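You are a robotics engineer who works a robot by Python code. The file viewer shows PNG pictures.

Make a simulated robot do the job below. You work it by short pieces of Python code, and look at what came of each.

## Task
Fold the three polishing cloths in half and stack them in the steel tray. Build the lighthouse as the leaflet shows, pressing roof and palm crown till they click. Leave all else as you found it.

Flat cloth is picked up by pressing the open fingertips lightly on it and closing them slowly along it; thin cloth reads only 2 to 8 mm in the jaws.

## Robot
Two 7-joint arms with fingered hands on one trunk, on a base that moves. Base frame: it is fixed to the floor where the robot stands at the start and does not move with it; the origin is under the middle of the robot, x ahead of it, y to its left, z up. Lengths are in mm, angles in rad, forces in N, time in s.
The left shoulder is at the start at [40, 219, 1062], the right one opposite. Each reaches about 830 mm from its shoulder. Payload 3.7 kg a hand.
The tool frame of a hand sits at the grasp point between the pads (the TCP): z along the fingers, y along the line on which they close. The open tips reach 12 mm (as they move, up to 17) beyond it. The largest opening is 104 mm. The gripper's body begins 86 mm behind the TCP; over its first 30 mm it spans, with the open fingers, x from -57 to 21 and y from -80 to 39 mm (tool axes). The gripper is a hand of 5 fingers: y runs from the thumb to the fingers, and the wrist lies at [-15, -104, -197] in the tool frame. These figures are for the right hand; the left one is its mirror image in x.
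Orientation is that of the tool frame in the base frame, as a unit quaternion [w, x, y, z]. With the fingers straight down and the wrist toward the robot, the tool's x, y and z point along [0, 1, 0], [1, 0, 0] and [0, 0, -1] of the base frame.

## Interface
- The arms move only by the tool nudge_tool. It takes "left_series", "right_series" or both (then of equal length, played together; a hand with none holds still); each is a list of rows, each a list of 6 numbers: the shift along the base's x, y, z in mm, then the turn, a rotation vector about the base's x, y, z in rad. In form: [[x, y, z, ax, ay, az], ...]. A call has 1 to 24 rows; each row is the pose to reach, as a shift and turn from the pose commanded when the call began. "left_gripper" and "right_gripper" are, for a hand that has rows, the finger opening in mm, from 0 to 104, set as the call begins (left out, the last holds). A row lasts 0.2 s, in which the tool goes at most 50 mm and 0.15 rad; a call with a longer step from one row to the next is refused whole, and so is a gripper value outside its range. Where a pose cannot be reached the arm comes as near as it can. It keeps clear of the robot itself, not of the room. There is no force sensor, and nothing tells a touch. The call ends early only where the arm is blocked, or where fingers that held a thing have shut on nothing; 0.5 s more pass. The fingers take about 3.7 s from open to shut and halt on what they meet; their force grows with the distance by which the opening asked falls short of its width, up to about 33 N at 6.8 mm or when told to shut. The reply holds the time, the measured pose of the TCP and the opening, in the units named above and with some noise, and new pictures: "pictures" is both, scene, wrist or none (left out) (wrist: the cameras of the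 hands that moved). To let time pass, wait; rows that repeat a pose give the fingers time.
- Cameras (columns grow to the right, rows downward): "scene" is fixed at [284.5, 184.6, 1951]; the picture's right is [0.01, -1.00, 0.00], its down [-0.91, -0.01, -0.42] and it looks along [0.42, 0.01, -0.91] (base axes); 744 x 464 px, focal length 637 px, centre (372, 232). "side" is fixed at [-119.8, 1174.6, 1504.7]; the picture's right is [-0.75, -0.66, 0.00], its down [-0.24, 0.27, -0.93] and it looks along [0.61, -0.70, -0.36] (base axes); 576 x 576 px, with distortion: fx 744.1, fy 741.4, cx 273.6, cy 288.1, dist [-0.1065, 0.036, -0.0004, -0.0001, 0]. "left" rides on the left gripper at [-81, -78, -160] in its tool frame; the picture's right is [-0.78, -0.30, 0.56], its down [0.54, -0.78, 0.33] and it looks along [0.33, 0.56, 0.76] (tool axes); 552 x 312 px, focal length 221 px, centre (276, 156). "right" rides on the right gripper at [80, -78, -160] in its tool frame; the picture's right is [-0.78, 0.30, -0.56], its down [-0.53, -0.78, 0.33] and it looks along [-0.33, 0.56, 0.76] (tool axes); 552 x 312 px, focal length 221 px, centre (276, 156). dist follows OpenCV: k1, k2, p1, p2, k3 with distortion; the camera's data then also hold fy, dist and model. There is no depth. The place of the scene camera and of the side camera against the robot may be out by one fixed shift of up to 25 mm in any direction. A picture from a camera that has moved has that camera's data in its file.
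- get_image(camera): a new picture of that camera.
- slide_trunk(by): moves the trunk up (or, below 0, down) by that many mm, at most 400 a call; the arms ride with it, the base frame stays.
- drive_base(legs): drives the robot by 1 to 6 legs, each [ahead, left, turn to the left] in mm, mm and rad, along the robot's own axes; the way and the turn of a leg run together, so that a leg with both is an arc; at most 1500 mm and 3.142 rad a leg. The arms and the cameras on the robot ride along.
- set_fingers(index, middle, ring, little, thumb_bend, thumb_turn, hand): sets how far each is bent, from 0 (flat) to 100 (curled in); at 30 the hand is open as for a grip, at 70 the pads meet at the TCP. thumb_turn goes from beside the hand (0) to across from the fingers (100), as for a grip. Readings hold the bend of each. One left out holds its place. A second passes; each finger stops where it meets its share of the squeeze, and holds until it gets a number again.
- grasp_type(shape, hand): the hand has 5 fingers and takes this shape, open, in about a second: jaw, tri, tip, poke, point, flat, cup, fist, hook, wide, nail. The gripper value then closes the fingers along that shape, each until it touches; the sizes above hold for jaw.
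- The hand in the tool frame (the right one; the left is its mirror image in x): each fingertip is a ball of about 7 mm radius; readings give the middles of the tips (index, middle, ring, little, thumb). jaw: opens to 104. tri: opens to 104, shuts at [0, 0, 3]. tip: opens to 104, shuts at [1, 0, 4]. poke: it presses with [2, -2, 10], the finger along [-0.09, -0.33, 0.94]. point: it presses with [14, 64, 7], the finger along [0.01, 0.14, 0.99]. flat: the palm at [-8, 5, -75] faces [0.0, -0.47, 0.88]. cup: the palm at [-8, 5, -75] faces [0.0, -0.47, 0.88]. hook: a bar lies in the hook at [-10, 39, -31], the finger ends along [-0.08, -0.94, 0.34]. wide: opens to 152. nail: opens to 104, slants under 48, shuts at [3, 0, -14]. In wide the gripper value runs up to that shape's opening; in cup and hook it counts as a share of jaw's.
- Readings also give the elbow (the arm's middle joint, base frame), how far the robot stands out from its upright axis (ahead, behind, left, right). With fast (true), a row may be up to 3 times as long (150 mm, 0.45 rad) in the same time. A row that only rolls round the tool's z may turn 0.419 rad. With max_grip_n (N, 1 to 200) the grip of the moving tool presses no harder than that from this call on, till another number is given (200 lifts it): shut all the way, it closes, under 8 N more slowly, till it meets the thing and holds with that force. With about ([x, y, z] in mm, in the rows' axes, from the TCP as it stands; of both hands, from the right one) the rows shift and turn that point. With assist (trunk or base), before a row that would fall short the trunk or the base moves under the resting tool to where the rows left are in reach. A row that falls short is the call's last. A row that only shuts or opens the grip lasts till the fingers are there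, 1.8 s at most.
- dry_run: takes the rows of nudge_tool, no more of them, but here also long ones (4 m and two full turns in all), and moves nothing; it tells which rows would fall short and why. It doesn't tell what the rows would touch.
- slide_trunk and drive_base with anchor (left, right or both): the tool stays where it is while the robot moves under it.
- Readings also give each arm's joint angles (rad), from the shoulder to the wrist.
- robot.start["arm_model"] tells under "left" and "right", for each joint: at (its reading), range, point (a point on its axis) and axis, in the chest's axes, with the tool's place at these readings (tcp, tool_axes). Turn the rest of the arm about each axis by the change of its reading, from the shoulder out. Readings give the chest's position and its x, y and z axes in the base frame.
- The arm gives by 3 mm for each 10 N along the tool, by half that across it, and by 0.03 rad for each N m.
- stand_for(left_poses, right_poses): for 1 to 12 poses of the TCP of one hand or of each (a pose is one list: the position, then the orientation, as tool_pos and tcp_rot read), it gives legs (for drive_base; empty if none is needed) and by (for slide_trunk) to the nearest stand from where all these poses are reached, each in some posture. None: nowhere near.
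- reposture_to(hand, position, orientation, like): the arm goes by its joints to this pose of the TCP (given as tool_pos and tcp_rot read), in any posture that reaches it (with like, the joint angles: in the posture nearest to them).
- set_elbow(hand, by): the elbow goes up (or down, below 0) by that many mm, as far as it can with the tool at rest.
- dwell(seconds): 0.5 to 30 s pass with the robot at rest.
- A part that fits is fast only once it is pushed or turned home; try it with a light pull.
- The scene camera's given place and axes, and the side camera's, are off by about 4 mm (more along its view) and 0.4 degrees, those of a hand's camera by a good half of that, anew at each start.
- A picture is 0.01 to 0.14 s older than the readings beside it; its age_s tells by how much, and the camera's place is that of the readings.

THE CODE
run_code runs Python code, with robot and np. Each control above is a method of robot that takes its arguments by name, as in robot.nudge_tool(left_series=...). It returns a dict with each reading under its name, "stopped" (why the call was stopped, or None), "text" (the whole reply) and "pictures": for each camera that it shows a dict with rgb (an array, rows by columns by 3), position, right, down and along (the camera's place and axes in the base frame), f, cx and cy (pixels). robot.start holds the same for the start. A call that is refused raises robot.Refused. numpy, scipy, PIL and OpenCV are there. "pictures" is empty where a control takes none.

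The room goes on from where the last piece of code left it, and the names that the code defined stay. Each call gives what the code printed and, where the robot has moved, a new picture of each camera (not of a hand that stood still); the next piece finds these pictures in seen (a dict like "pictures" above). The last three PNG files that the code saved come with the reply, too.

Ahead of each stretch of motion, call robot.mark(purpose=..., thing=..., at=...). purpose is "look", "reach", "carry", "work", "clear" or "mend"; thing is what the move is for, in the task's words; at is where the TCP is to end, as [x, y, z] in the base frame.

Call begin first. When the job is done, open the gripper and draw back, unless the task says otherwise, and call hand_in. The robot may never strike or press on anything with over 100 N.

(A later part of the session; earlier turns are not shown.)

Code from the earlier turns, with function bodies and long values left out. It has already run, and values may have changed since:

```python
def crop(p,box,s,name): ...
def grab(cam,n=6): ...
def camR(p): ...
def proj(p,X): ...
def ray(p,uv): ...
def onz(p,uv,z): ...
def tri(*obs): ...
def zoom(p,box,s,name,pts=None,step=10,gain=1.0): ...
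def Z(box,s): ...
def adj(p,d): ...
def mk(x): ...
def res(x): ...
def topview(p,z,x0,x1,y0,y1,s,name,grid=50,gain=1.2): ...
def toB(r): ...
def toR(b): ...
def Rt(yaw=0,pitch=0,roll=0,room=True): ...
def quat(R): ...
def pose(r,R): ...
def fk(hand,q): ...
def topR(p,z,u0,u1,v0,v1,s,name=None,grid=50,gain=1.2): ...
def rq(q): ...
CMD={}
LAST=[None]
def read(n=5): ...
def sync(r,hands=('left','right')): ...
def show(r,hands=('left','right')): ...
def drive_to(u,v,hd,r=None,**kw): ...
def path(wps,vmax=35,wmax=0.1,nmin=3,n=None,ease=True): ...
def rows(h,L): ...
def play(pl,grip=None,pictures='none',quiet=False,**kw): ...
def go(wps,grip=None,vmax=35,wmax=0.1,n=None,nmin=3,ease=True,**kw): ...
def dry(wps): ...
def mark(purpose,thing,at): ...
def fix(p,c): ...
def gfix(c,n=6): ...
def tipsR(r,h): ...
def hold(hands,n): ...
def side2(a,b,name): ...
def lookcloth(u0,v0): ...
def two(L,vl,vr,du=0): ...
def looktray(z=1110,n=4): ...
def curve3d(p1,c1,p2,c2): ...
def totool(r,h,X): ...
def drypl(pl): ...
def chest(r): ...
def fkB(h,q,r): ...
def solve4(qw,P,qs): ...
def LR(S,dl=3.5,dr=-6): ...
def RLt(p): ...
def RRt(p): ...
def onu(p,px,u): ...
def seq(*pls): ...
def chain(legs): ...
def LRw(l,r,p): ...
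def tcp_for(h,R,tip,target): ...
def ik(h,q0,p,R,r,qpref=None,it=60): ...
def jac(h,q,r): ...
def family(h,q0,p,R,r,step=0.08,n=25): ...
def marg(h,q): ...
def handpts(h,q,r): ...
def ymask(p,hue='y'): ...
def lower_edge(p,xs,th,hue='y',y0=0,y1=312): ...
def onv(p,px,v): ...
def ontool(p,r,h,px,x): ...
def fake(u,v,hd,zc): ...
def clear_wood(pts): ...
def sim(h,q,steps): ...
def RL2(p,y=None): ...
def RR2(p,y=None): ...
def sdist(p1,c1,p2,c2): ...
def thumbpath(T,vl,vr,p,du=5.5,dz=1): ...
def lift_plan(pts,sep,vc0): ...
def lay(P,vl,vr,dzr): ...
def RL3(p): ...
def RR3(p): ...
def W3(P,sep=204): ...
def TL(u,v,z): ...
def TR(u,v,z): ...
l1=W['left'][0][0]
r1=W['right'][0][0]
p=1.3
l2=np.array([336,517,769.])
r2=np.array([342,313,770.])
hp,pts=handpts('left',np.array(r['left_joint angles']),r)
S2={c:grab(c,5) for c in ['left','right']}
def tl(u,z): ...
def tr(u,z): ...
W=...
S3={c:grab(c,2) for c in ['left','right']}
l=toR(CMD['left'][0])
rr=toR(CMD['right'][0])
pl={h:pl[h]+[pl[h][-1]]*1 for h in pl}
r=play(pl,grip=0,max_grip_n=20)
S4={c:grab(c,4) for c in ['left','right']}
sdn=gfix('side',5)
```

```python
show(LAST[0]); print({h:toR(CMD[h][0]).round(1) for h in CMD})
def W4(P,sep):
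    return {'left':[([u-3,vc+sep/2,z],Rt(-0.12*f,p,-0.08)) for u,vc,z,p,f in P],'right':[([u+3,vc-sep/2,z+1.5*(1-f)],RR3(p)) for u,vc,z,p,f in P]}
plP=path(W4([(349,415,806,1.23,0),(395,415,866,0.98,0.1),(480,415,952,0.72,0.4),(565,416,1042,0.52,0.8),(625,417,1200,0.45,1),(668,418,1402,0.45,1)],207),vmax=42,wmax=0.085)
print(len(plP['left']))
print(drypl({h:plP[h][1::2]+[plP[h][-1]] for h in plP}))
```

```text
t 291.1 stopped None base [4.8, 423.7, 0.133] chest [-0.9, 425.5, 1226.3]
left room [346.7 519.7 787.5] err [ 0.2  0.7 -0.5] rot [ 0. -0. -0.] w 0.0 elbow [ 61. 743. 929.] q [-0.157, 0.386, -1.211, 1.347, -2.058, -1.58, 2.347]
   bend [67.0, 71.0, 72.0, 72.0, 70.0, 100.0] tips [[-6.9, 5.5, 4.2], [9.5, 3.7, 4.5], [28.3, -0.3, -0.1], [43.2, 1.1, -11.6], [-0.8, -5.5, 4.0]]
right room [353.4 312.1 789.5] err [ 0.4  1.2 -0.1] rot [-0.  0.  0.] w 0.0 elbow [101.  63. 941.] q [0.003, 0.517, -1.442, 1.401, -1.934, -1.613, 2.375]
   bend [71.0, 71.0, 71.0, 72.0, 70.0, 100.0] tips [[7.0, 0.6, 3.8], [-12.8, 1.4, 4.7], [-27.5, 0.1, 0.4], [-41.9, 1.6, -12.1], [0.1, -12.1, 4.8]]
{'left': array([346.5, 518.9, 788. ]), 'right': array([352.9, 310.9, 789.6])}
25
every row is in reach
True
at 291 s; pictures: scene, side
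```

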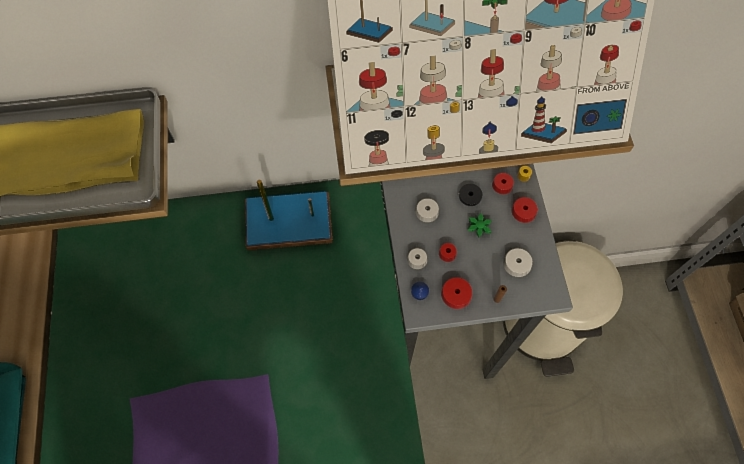

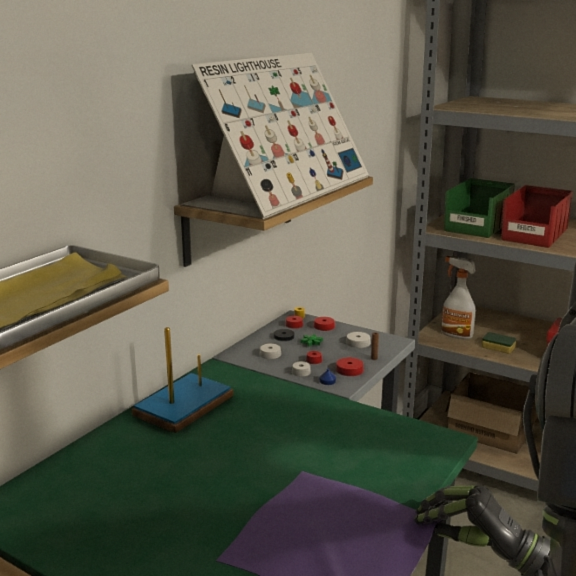

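```python
plP=path(W4([(349,415,806,1.23,0),(395,415,866,0.98,0.1),(480,415,952,0.72,0.4),(565,416,1042,0.52,0.8),(625,417,1200,0.45,1),(668,418,1402,0.45,1)],207),vmax=42,wmax=0.085,n=24)
assert drypl(plP)
mark('carry','purple cloth',[728,652,1402])
r=play(plP)
S={c:grab(c,3) for c in ['left','right']}; s=gfix('scene',3); sdn=gfix('side',3)
zoom(sdn,(100,30,330,310),4,'a.png',gain=1.6); zoom(s,(0,130,260,330),4.5,'b.png',gain=1.5)
side2(zoom(S['right'],(0,0,300,312),2.4,'c.png',gain=1.5),zoom(S['left'],(252,0,552,312),2.4,'c.png',gain=1.5),'c.png')
```

```text
every row is in reach
t 297.1 stopped None base [4.7, 423.6, 0.133] chest [4.1, 426.2, 1225.0]
left room [ 665.4  522.3 1401.5] err [ 0.4  0.8 -0.5] rot [-0. -0.  0.] w 0.0 elbow [ 408.  696. 1281.] q [1.693, 0.216, -0.548, 1.372, 0.595, -1.724, 0.531]
   bend [67.0, 71.0, 72.0, 72.0, 70.0, 100.0] tips [[-6.9, 5.5, 4.2], [9.5, 3.7, 4.5], [28.3, -0.3, -0.1], [43.2, 1.1, -11.6], [1.6, -3.0, 3.2]]
right room [ 672.9  315.8 1401.6] err [ 1.9  1.3 -0.4] rot [-0. -0. -0.] w 0.0 elbow [ 394.  116. 1304.] q [1.782, 0.312, -0.749, 1.328, 0.777, -1.604, 0.614]
   bend [68.0, 71.0, 72.0, 72.0, 70.0, 100.0] tips [[6.2, 3.9, 4.6], [-11.3, 1.9, 4.8], [-27.5, 0.1, 0.4], [-41.9, 1.6, -12.1], [-1.1, -5.3, 4.2]]
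at 297 s; pictures: scene, right, left, side, a.png, b.png, c.png
```

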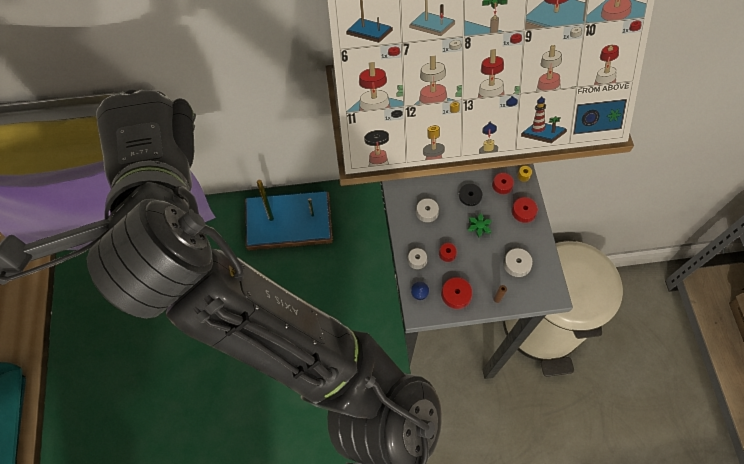

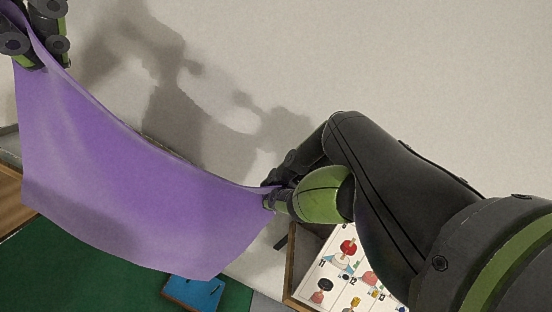

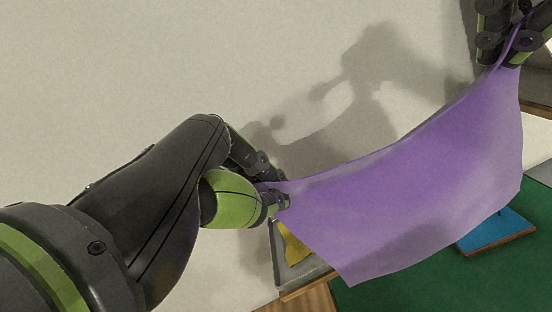

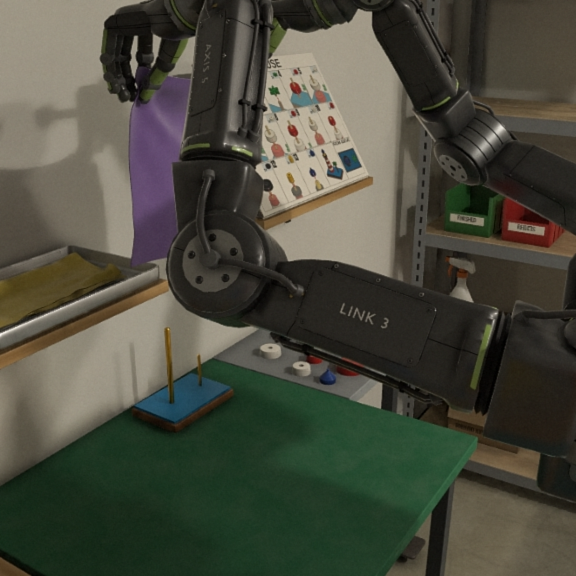

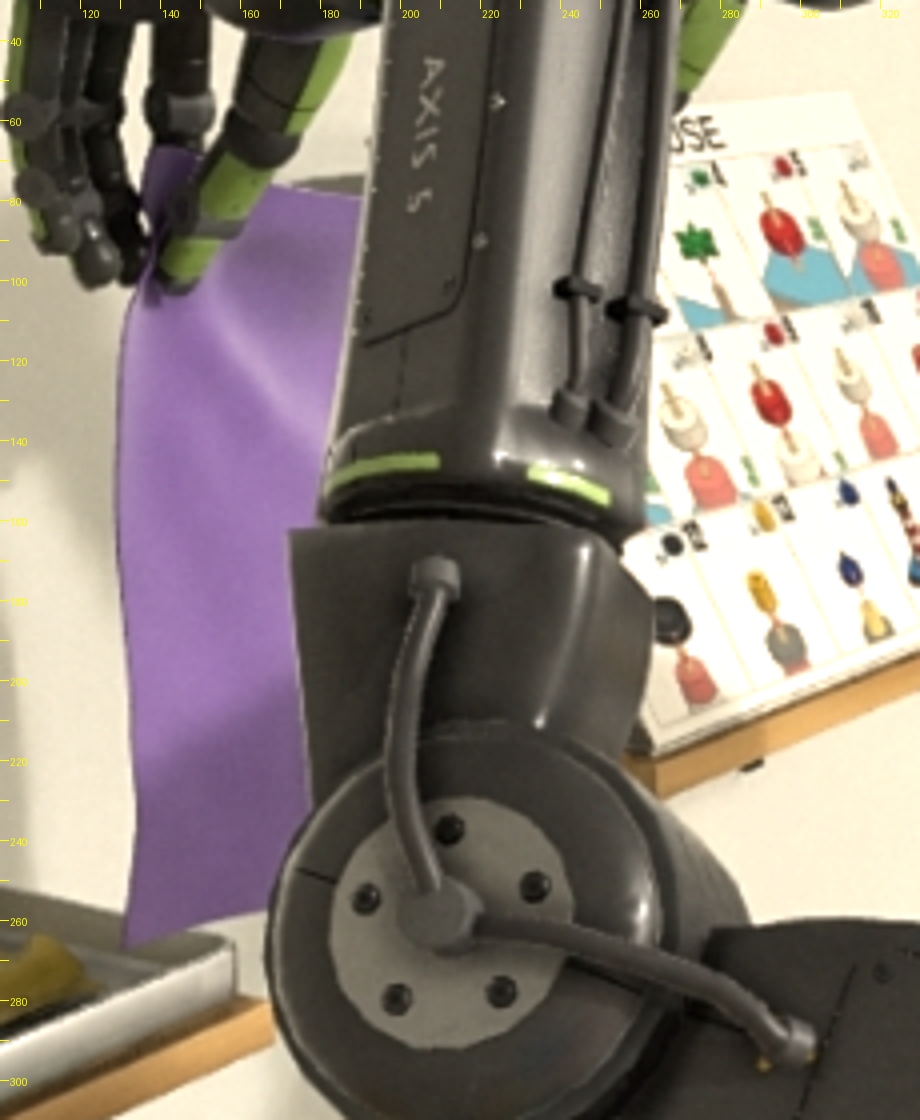

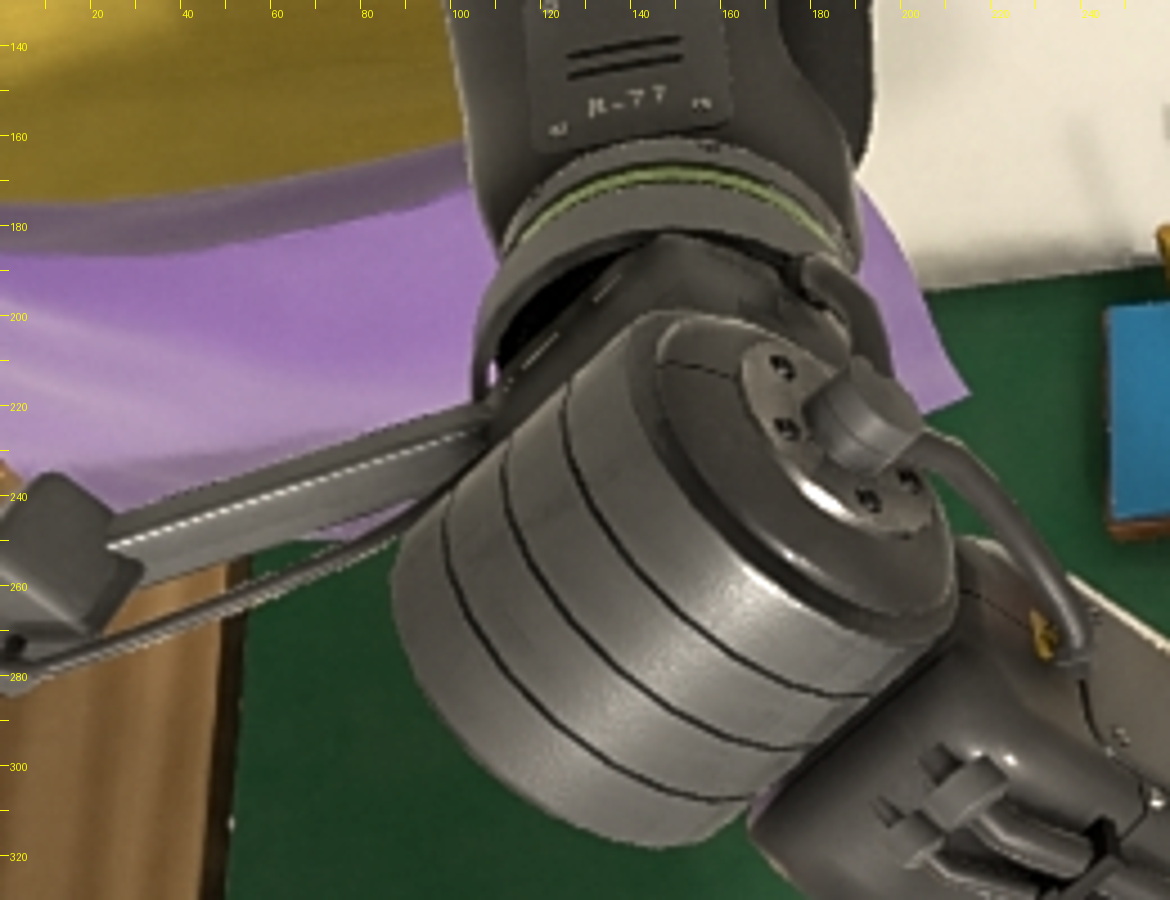

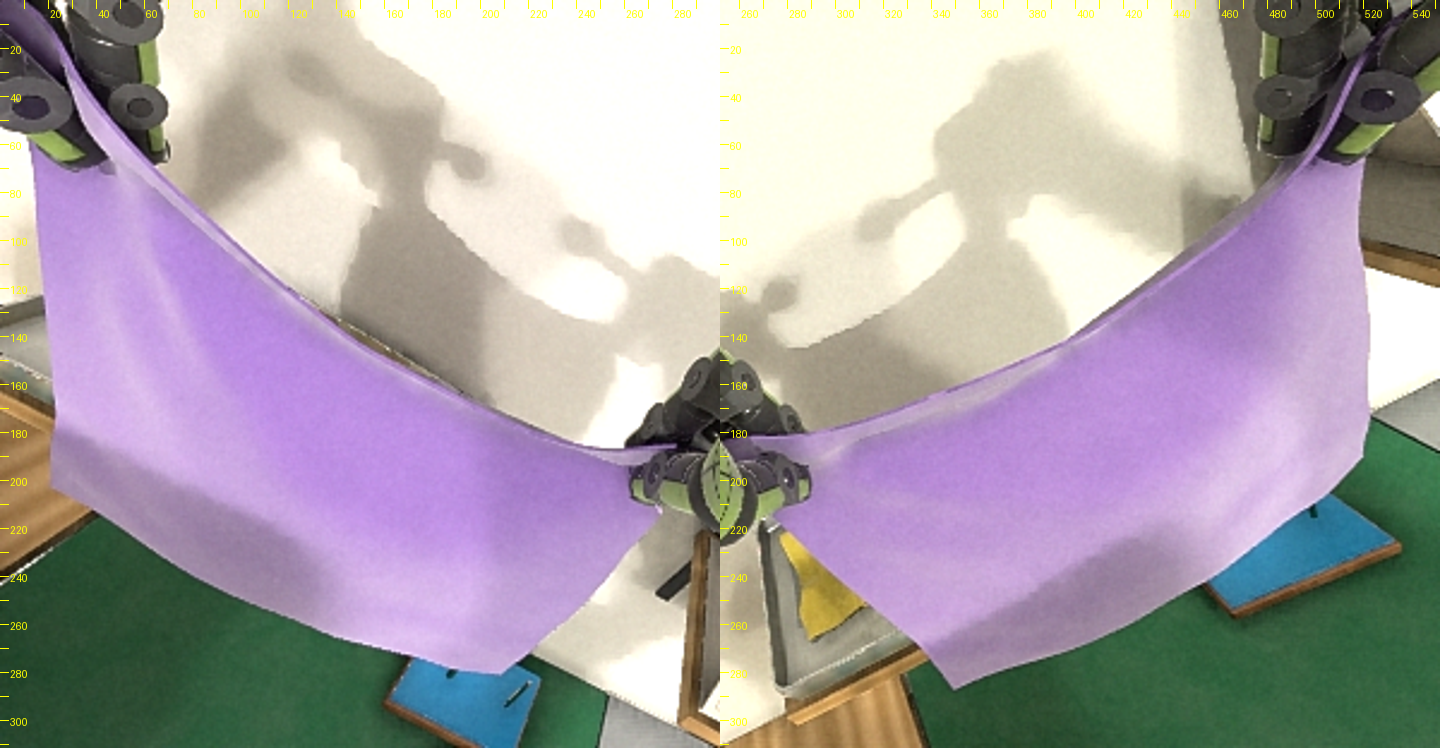

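```python
L,Rr=LR(S,3.5,-3)
for obs in [((L,(349.5,286.5)),(sdn,(131.3,266.5))),((L,(349.5,286.5)),(sdn,(131.3,266.5)),(Rr,(21.5,203))),((Rr,(209,280.5)),(s,(215.5,217.5)),(L,(520,189)))]:
    X,e=tri(*obs); print(toR(X).round(1),e)
eR=[(21.5,203),(50,221),(80,240),(110,253),(140,265),(175,274),(209,280.5)]; eL=[(349.5,286.5),(380,275.5),(410,265),(440,249),(470,231),(495,211),(520,189)]
print(sdist(sdn,[(131.3,266.5),(145,262),(166,257.5)],L,eL))
print('tail top',toR(tri((L,(256,183)),(sdn,(138,67)))[0]))
r=robot.drive_base(legs=[drive_to(123,552,0)]); show(r); sync(r)
```

```text
[ 682.8  543.  1188.9] [2.8, 2.8]
[ 685.   539.6 1185.8] [5.8, 1.6, 4.7]
[ 697.7  294.3 1190.9] [5.7, 2.5, 4.4]
[([686.6, 535.8, 1184.8], 0.0), ([684.5, 512.7, 1184.6], 0.0), ([682.6, 474.3, 1180.3], 0.1)]
tail top [ 661.47  526.92 1430.4 ]
t 299.4 stopped None base [44.3, 565.3, 0.135] chest [45.8, 568.9, 1224.9]
left room [ 725.9  658.6 1400.6] err [ 60.9 137.1  -1.4] rot [-0. -0.  0.] w 0.0 elbow [ 468.  831. 1280.] q [1.693, 0.216, -0.546, 1.374, 0.595, -1.726, 0.531]
   bend [67.0, 71.0, 72.0, 72.0, 70.0, 100.0] tips [[-6.9, 5.5, 4.2], [9.5, 3.7, 4.5], [28.3, -0.3, -0.1], [43.2, 1.1, -11.6], [1.6, -3.0, 3.2]]
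right room [ 734.1  451.7 1400.8] err [ 63.1 137.2  -1.2] rot [-0.01 -0.    0.  ] w 0.0 elbow [ 454.  251. 1304.] q [1.78, 0.312, -0.749, 1.328, 0.775, -1.606, 0.614]
   bend [68.0, 71.0, 72.0, 72.0, 70.0, 100.0] tips [[6.2, 3.9, 4.6], [-11.3, 1.9, 4.8], [-27.5, 0.1, 0.4], [-41.9, 1.6, -12.1], [-1.1, -5.3, 4.2]]
at 300 s; pictures: scene, right, left, side
```

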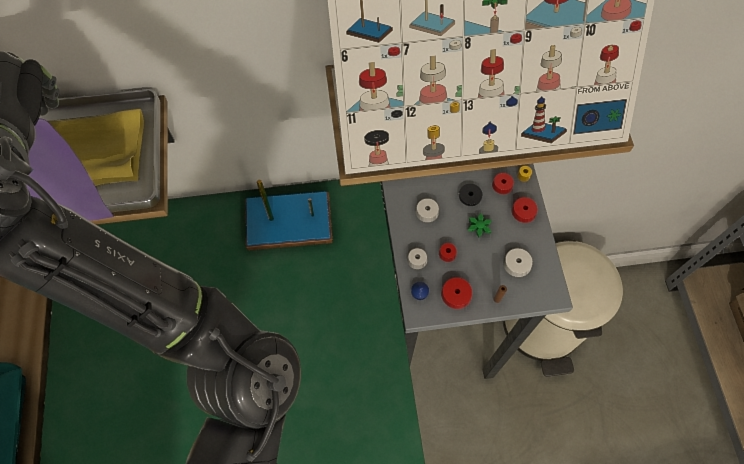

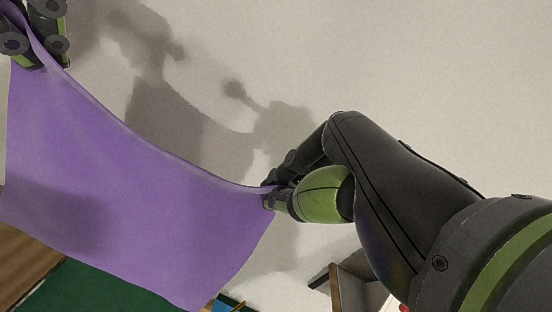

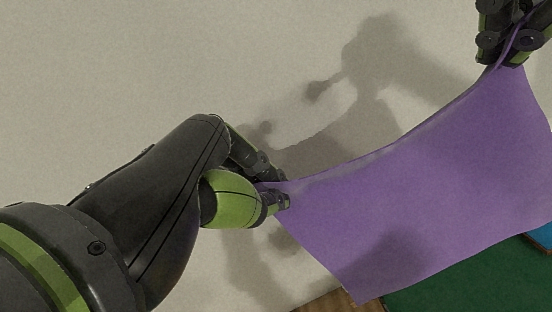

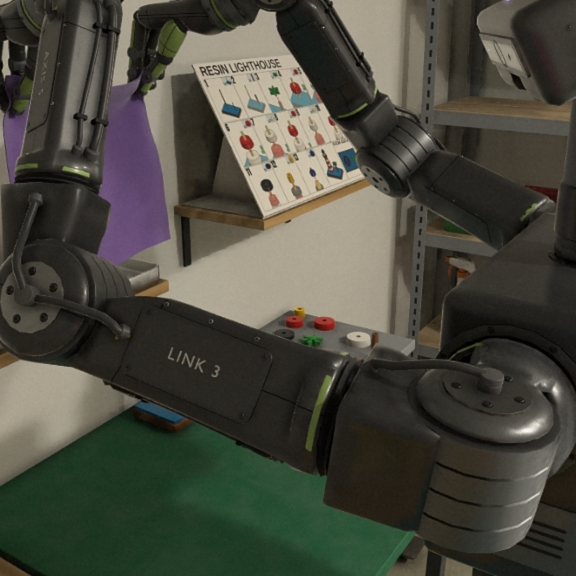

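```python
_=grab('scene',6)
S={c:grab(c,3) for c in ['left','right']}; L,Rr=LR(S,3.5,-3); s=gfix('scene',3); sdn=gfix('side',3)
zoom(sdn,(60,60,220,290),4,'a.png',gain=1.6); zoom(s,(0,100,170,250),5,'b.png',gain=1.4)
side2(zoom(S['right'],(0,150,300,312),2.4,'c.png',gain=1.4),zoom(S['left'],(252,150,552,312),2.4,'c.png',gain=1.4),'c.png')
```

```text
at 302 s; pictures: a.png, b.png, c.png
```

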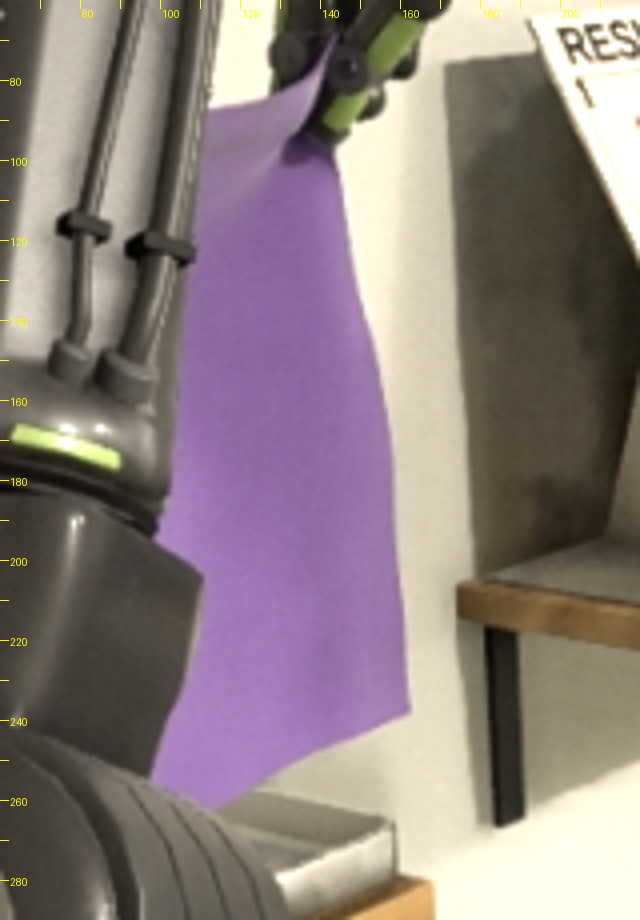

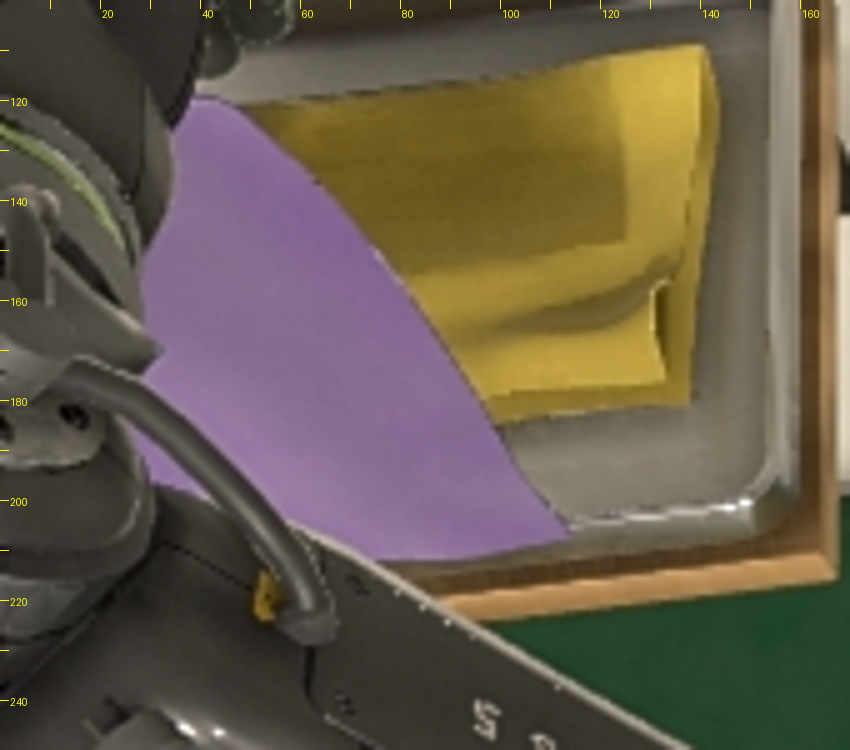

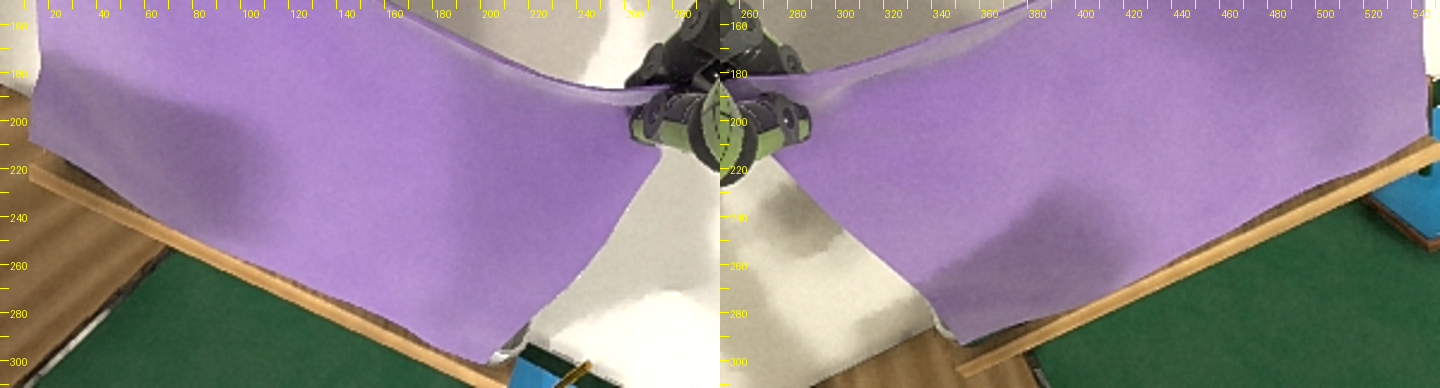

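```python
for obs in [((sdn,(162.5,238)),(s,(114,207))),((sdn,(162.5,238)),(s,(114,207)),(Rr,(204,301.5)),(L,(548,204))),((Rr,(204,301.5)),(L,(548,204))),((L,(353,293.5)),(Rr,(12,209)))]:
    X,e=tri(*obs); print(toR(X).round(1),e)
eR=[(12,209),(35,221),(62,239),(100,257),(140,274),(175,290),(204,301.5)]; eL=[(353,293.5),(385,283),(420,269),(460,248),(500,226),(525,218),(548,204)]
eS=[(114,262),(125,255),(140,247),(162.5,238)]
print(sdist(sdn,eS,Rr,eR)); print(sdist(sdn,eS,L,eL))
```

```text
[ 728.9  428.9 1188.6] [0.6, 0.6]
[ 730.9  425.8 1188.6] [1.4, 3.8, 7.7, 4.3]
[ 753.4  405.4 1141.7] [1.0, 1.0]
[ 752.9  687.  1148.3] [1.8, 1.8]
[([732.2, 521.5, 1178.6], 0.1), ([730.8, 501.8, 1183.1], 0.1), ([729.4, 473.8, 1186.9], 0.0), ([731.6, 425.3, 1186.9], 0.1)]
[([736.8, 517.3, 1176.5], 0.1), ([736.2, 496.3, 1180.6], 0.1), ([733.3, 469.9, 1185.2], 0.1), ([731.9, 427.9, 1187.4], 3.9)]
at 302 s; pictures: none, as the robot has not moved
```

```python
P=[(785,1388,0.47),(803,1351,0.5),(815,1330,0.52),(870,1281,0.6),(922,1243,0.7),(936,1228,0.74),(938,1207,0.74)]
W={'left':[([u-3.5,654.5,z+1],RLt(p)) for u,z,p in P],'right':[([u+3,444.5,z-1],RRt(p)) for u,z,p in P]}
pl=path(W,vmax=19)
print(len(pl['left']))
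assert drypl(pl)
mark('work','purple cloth',[934.5,654.5,1208])
r=play(pl)
S=looktray(1117)
zoom(S['left'],(200,60,552,312),3,'c.png',gain=1.3)
```

```text
21
every row is in reach
t 307.8 stopped None base [44.3, 565.1, 0.133] chest [46.5, 567.3, 1224.7]
left room [ 934.4  653.2 1208.4] err [-0.1 -1.3  0.4] rot [-0. -0.  0.] w 0.0 elbow [ 472.  804. 1174.] q [1.358, 0.136, -0.684, 0.862, 0.291, -0.688, 0.534]
   bend [67.0, 71.0, 72.0, 72.0, 70.0, 100.0] tips [[-6.9, 5.5, 4.2], [9.5, 3.7, 4.5], [28.3, -0.3, -0.1], [43.2, 1.1, -11.6], [1.3, -4.0, 2.8]]
right room [ 939.   442.8 1207.2] err [-2.  -1.7  1.2] rot [0. 0. 0.] w 0.0 elbow [ 470.  291. 1189.] q [1.414, 0.185, -0.836, 0.817, 0.407, -0.628, 0.583]
   bend [68.0, 71.0, 72.0, 72.0, 70.0, 100.0] tips [[7.3, 4.2, 5.1], [-11.0, 0.1, 5.0], [-27.5, 0.1, 0.4], [-41.9, 1.6, -12.1], [0.0, -6.1, 3.5]]
at 308 s; pictures: scene, right, left, side, a.png, b.png, c.png
```

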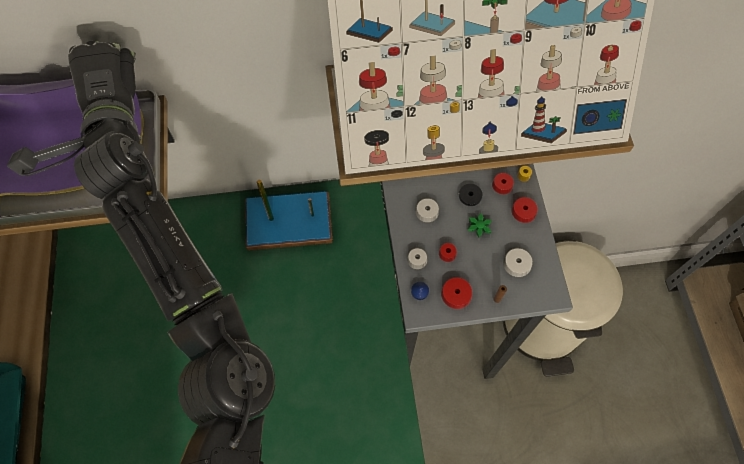

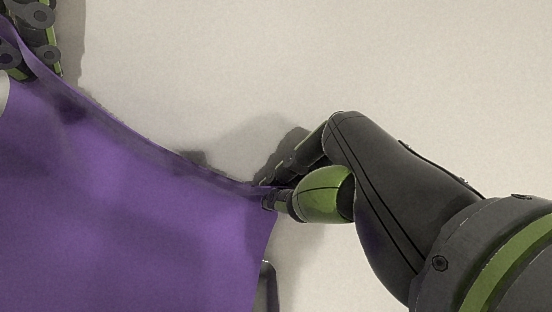

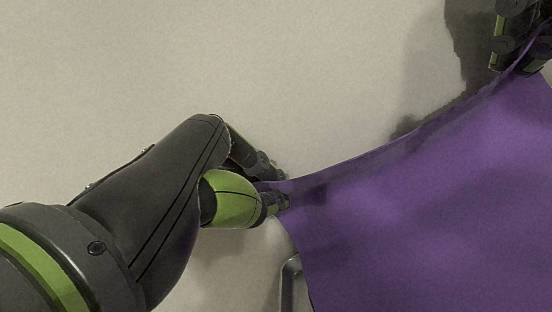

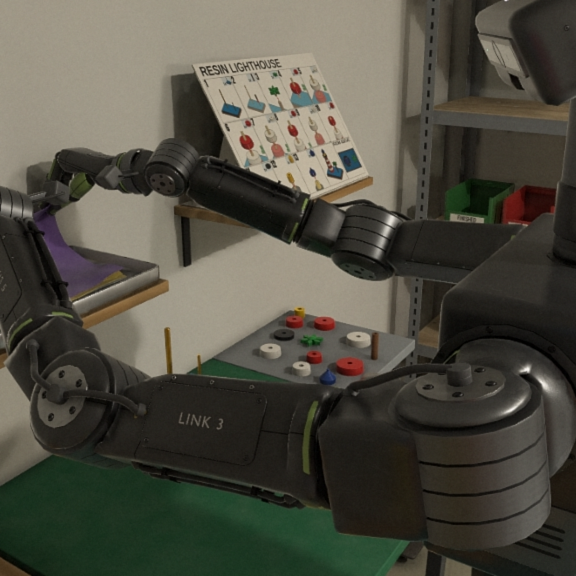

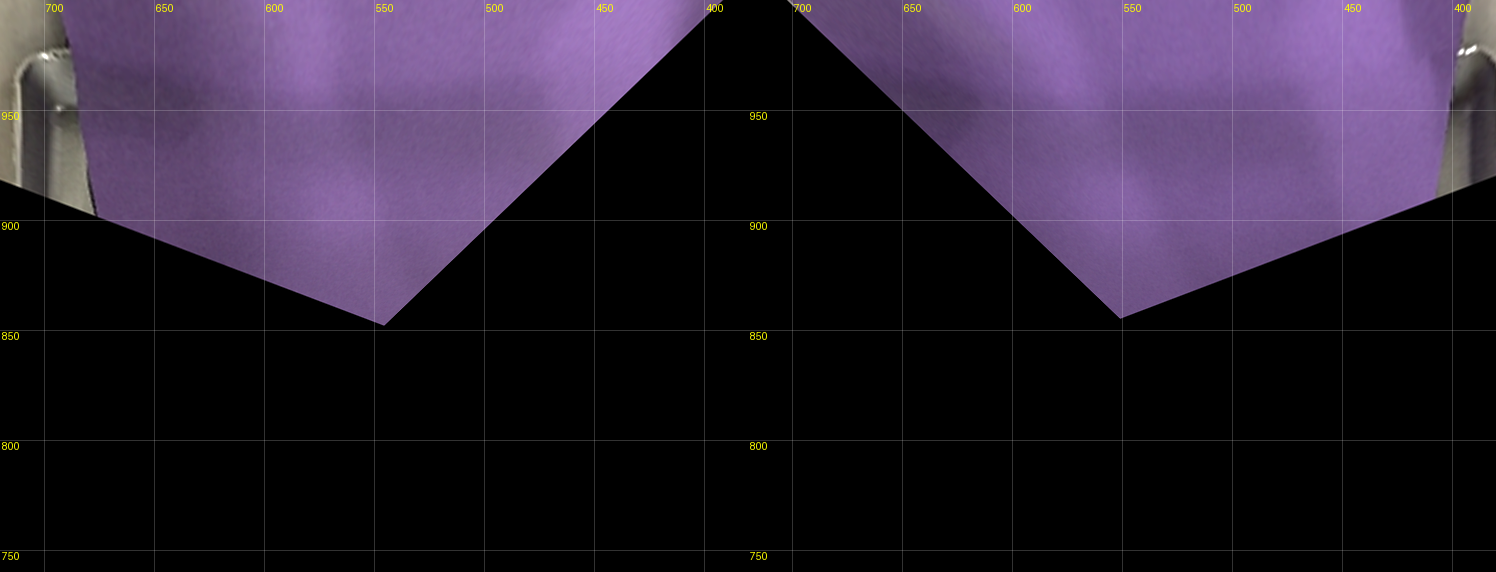

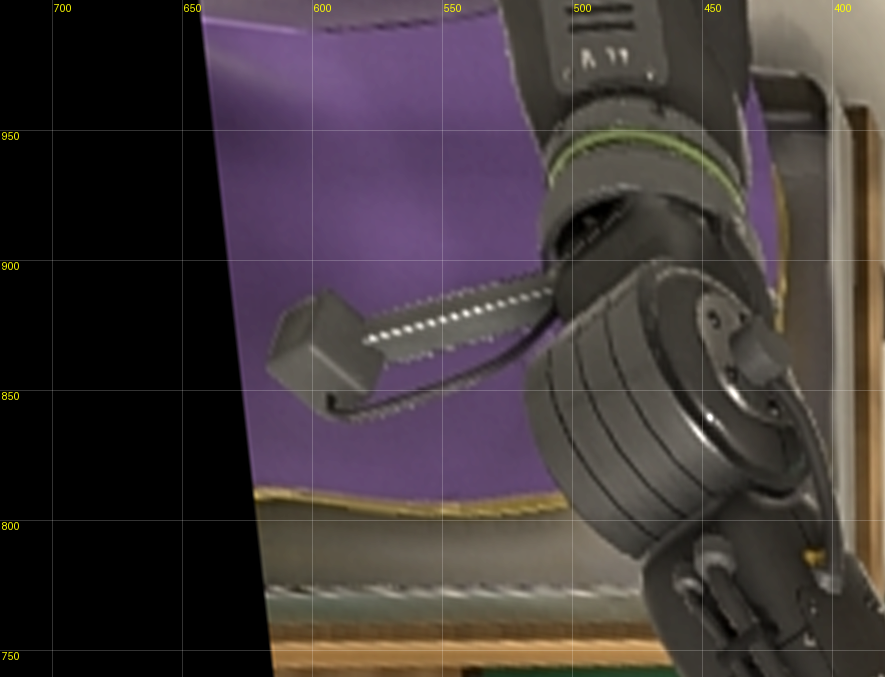

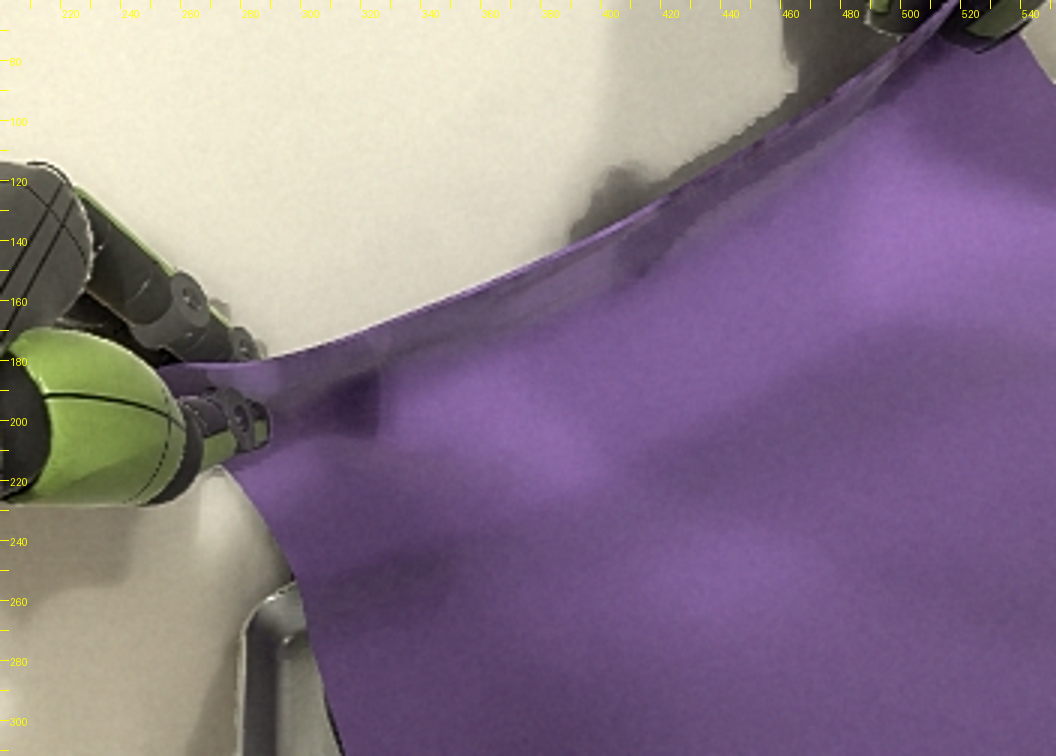

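```python
P=[(934,1199,0.74),(899,1167,0.7),(872,1148,0.65),(857,1144,0.62)]
W={'left':[([u-3.5,654.5,z],RLt(p)) for u,z,p in P],'right':[([u+3,444.5,z+1],RRt(p)) for u,z,p in P]}
pl=path(W,vmax=15)
assert drypl(pl)
mark('work','purple cloth',[853.5,654.5,1144])
r=play(pl)
S=looktray(1120)
zoom(S['left'],(150,30,552,312),3,'c.png',gain=1.3)
```

```text
every row is in reach
t 310.6 stopped None base [44.3, 565.1, 0.133] chest [46.0, 567.2, 1224.4]
left room [ 852.5  653.3 1144.6] err [-1.  -1.2  0.6] rot [ 0.  0. -0.] w 0.0 elbow [ 444.  854. 1108.] q [1.129, 0.3, -0.71, 1.367, 0.281, -0.988, 0.651]
   bend [67.0, 71.0, 72.0, 72.0, 70.0, 100.0] tips [[-6.9, 5.5, 4.2], [9.5, 3.7, 4.5], [28.3, -0.3, -0.1], [43.2, 1.1, -11.6], [1.3, -4.0, 2.8]]
right room [ 857.   443.3 1146. ] err [-3.  -1.2  1. ] rot [ 0. -0. -0.] w 0.0 elbow [ 443.  233. 1129.] q [1.203, 0.372, -0.845, 1.342, 0.351, -0.932, 0.742]
   bend [68.0, 71.0, 72.0, 72.0, 70.0, 100.0] tips [[7.3, 4.2, 5.1], [-11.0, 0.1, 5.0], [-27.5, 0.1, 0.4], [-41.9, 1.6, -12.1], [0.0, -6.1, 3.5]]
at 311 s; pictures: scene, right, left, side, a.png, b.png, c.png
```

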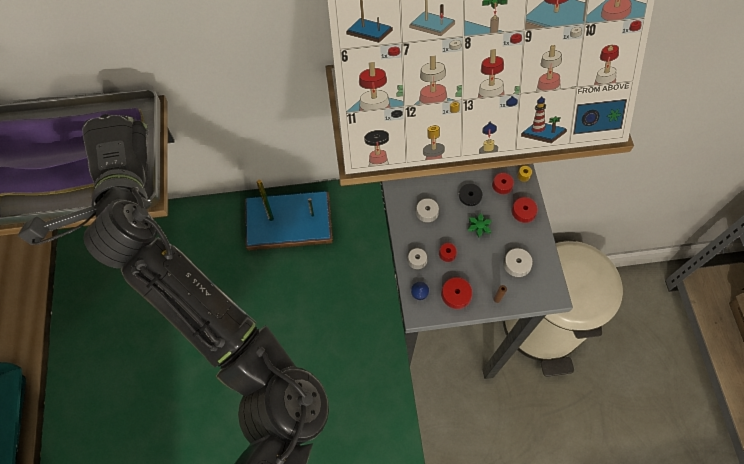

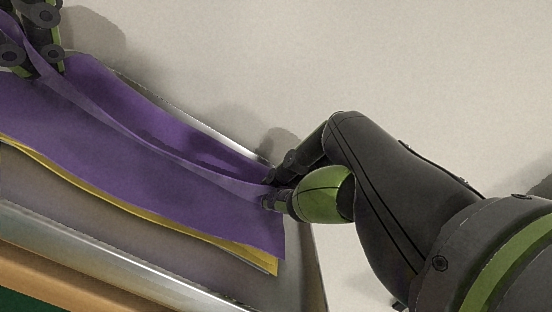

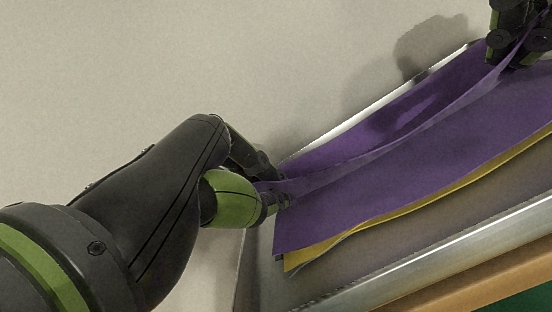

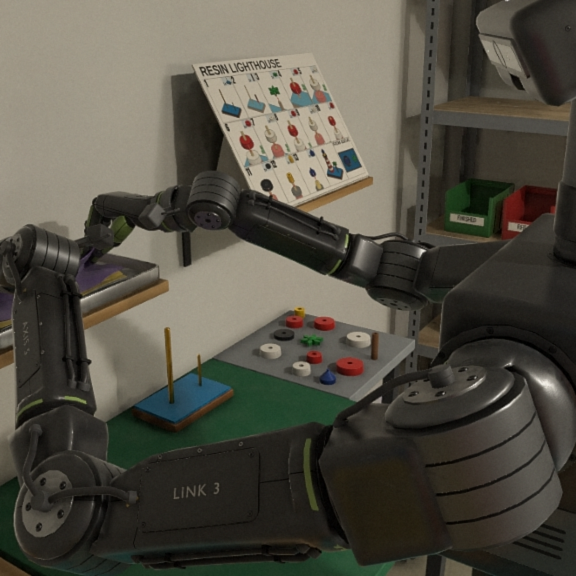

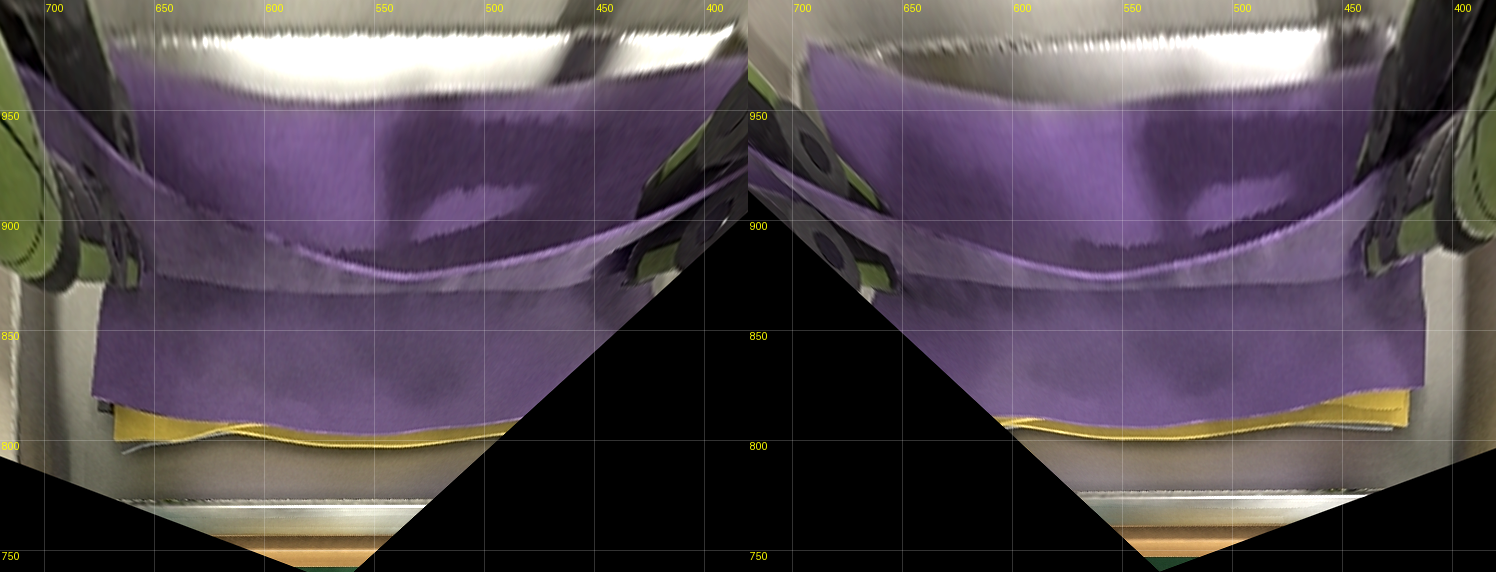

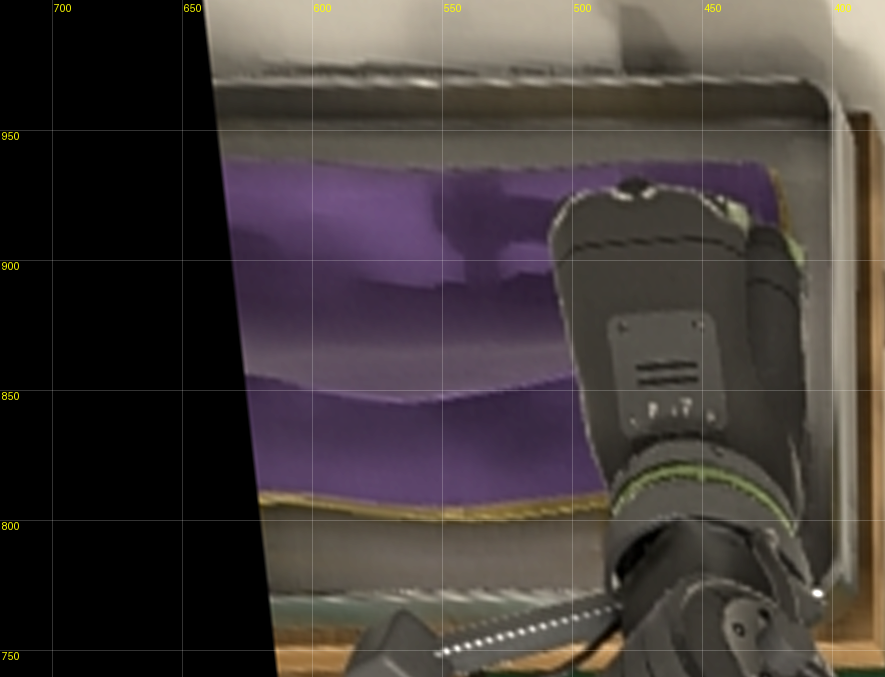

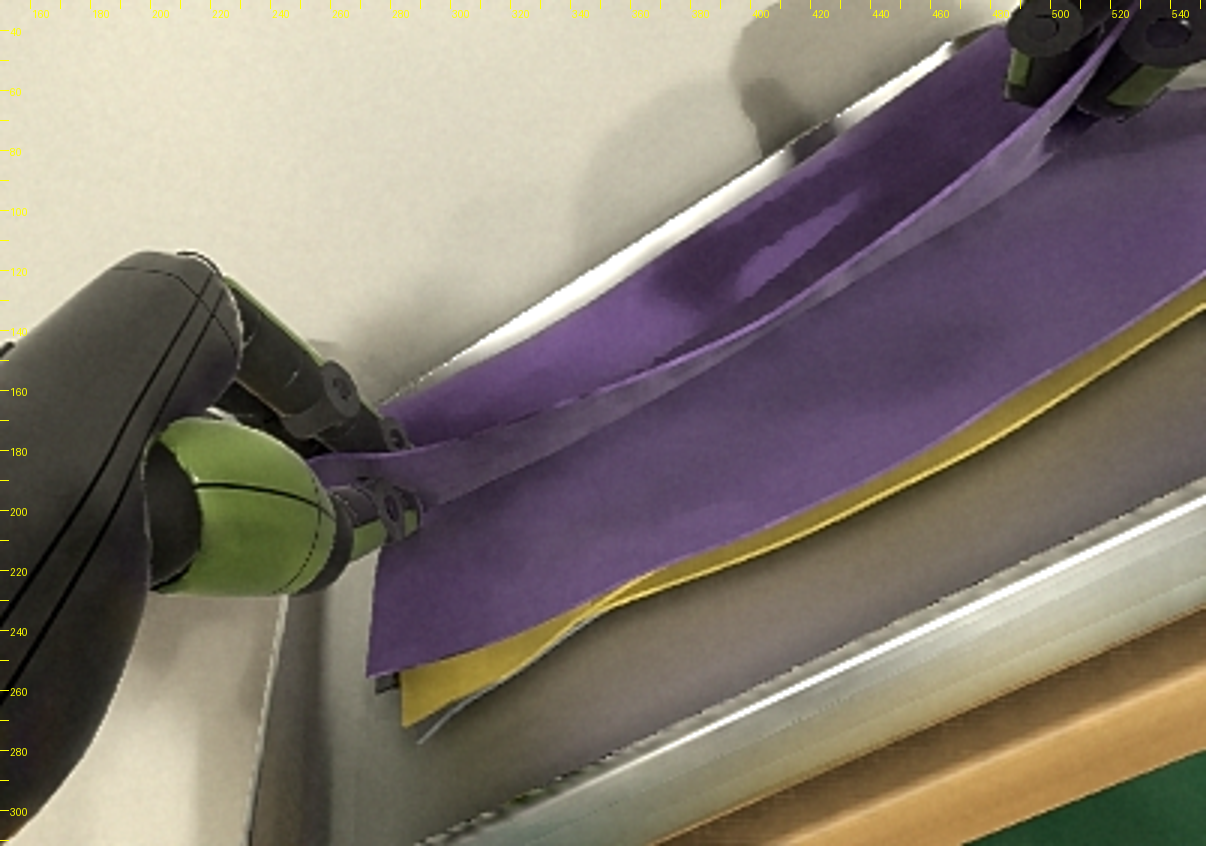

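```python
W={'left':[([828,655,1147],RLt(0.54)),([810,655,1155],RLt(0.48)),([800,655,1198],RLt(0.33))],
   'right':[([834,444,1149],RRt(0.54)),([816,444,1156],RRt(0.48)),([806,444,1198],RRt(0.33))]}
pre=path({'left':[([853.5,654.5,1147],RLt(0.6))],'right':[([860,444.5,1149],RRt(0.6))]},n=3,ease=False)
keep=dict(CMD); CMD.update({h:pre[h][-1] for h in pre}); pl=seq(pre,path(W,vmax=14)); CMD.update(keep)
assert drypl(pl)
mark('clear','purple cloth',[800,655,1198])
r=play(pl,grip=20)
S=looktray(1122)
zoom(S['left'],(150,30,552,312),3,'c.png',gain=1.3)
```

```text
every row is in reach
t 313.4 stopped None base [44.3, 565.1, 0.133] chest [46.0, 567.2, 1224.5]
left room [ 799.4  653.2 1199. ] err [-0.6 -1.8  1. ] rot [-0. -0. -0.] w 21.6 elbow [ 464.  847. 1166.] q [1.326, 0.274, -0.663, 1.368, 0.546, -1.428, 0.545]
   bend [62.0, 63.0, 62.0, 63.0, 62.0, 100.0] tips [[-5.6, 16.8, 4.4], [11.4, 16.5, 3.2], [27.6, 16.7, 0.0], [42.9, 18.7, -12.2], [0.7, -17.5, 3.1]]
right room [ 803.2  442.6 1199.4] err [-2.8 -1.4  1.4] rot [ 0. -0. -0.] w 19.3 elbow [ 457.  237. 1186.] q [1.396, 0.358, -0.803, 1.349, 0.67, -1.347, 0.602]
   bend [62.0, 62.0, 62.0, 63.0, 62.0, 100.0] tips [[6.1, 16.7, 4.5], [-10.7, 16.9, 3.8], [-28.3, 17.8, 0.6], [-41.9, 19.1, -12.2], [-0.3, -18.0, 3.4]]
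at 313 s; pictures: scene, right, left, side, a.png, b.png, c.png
```

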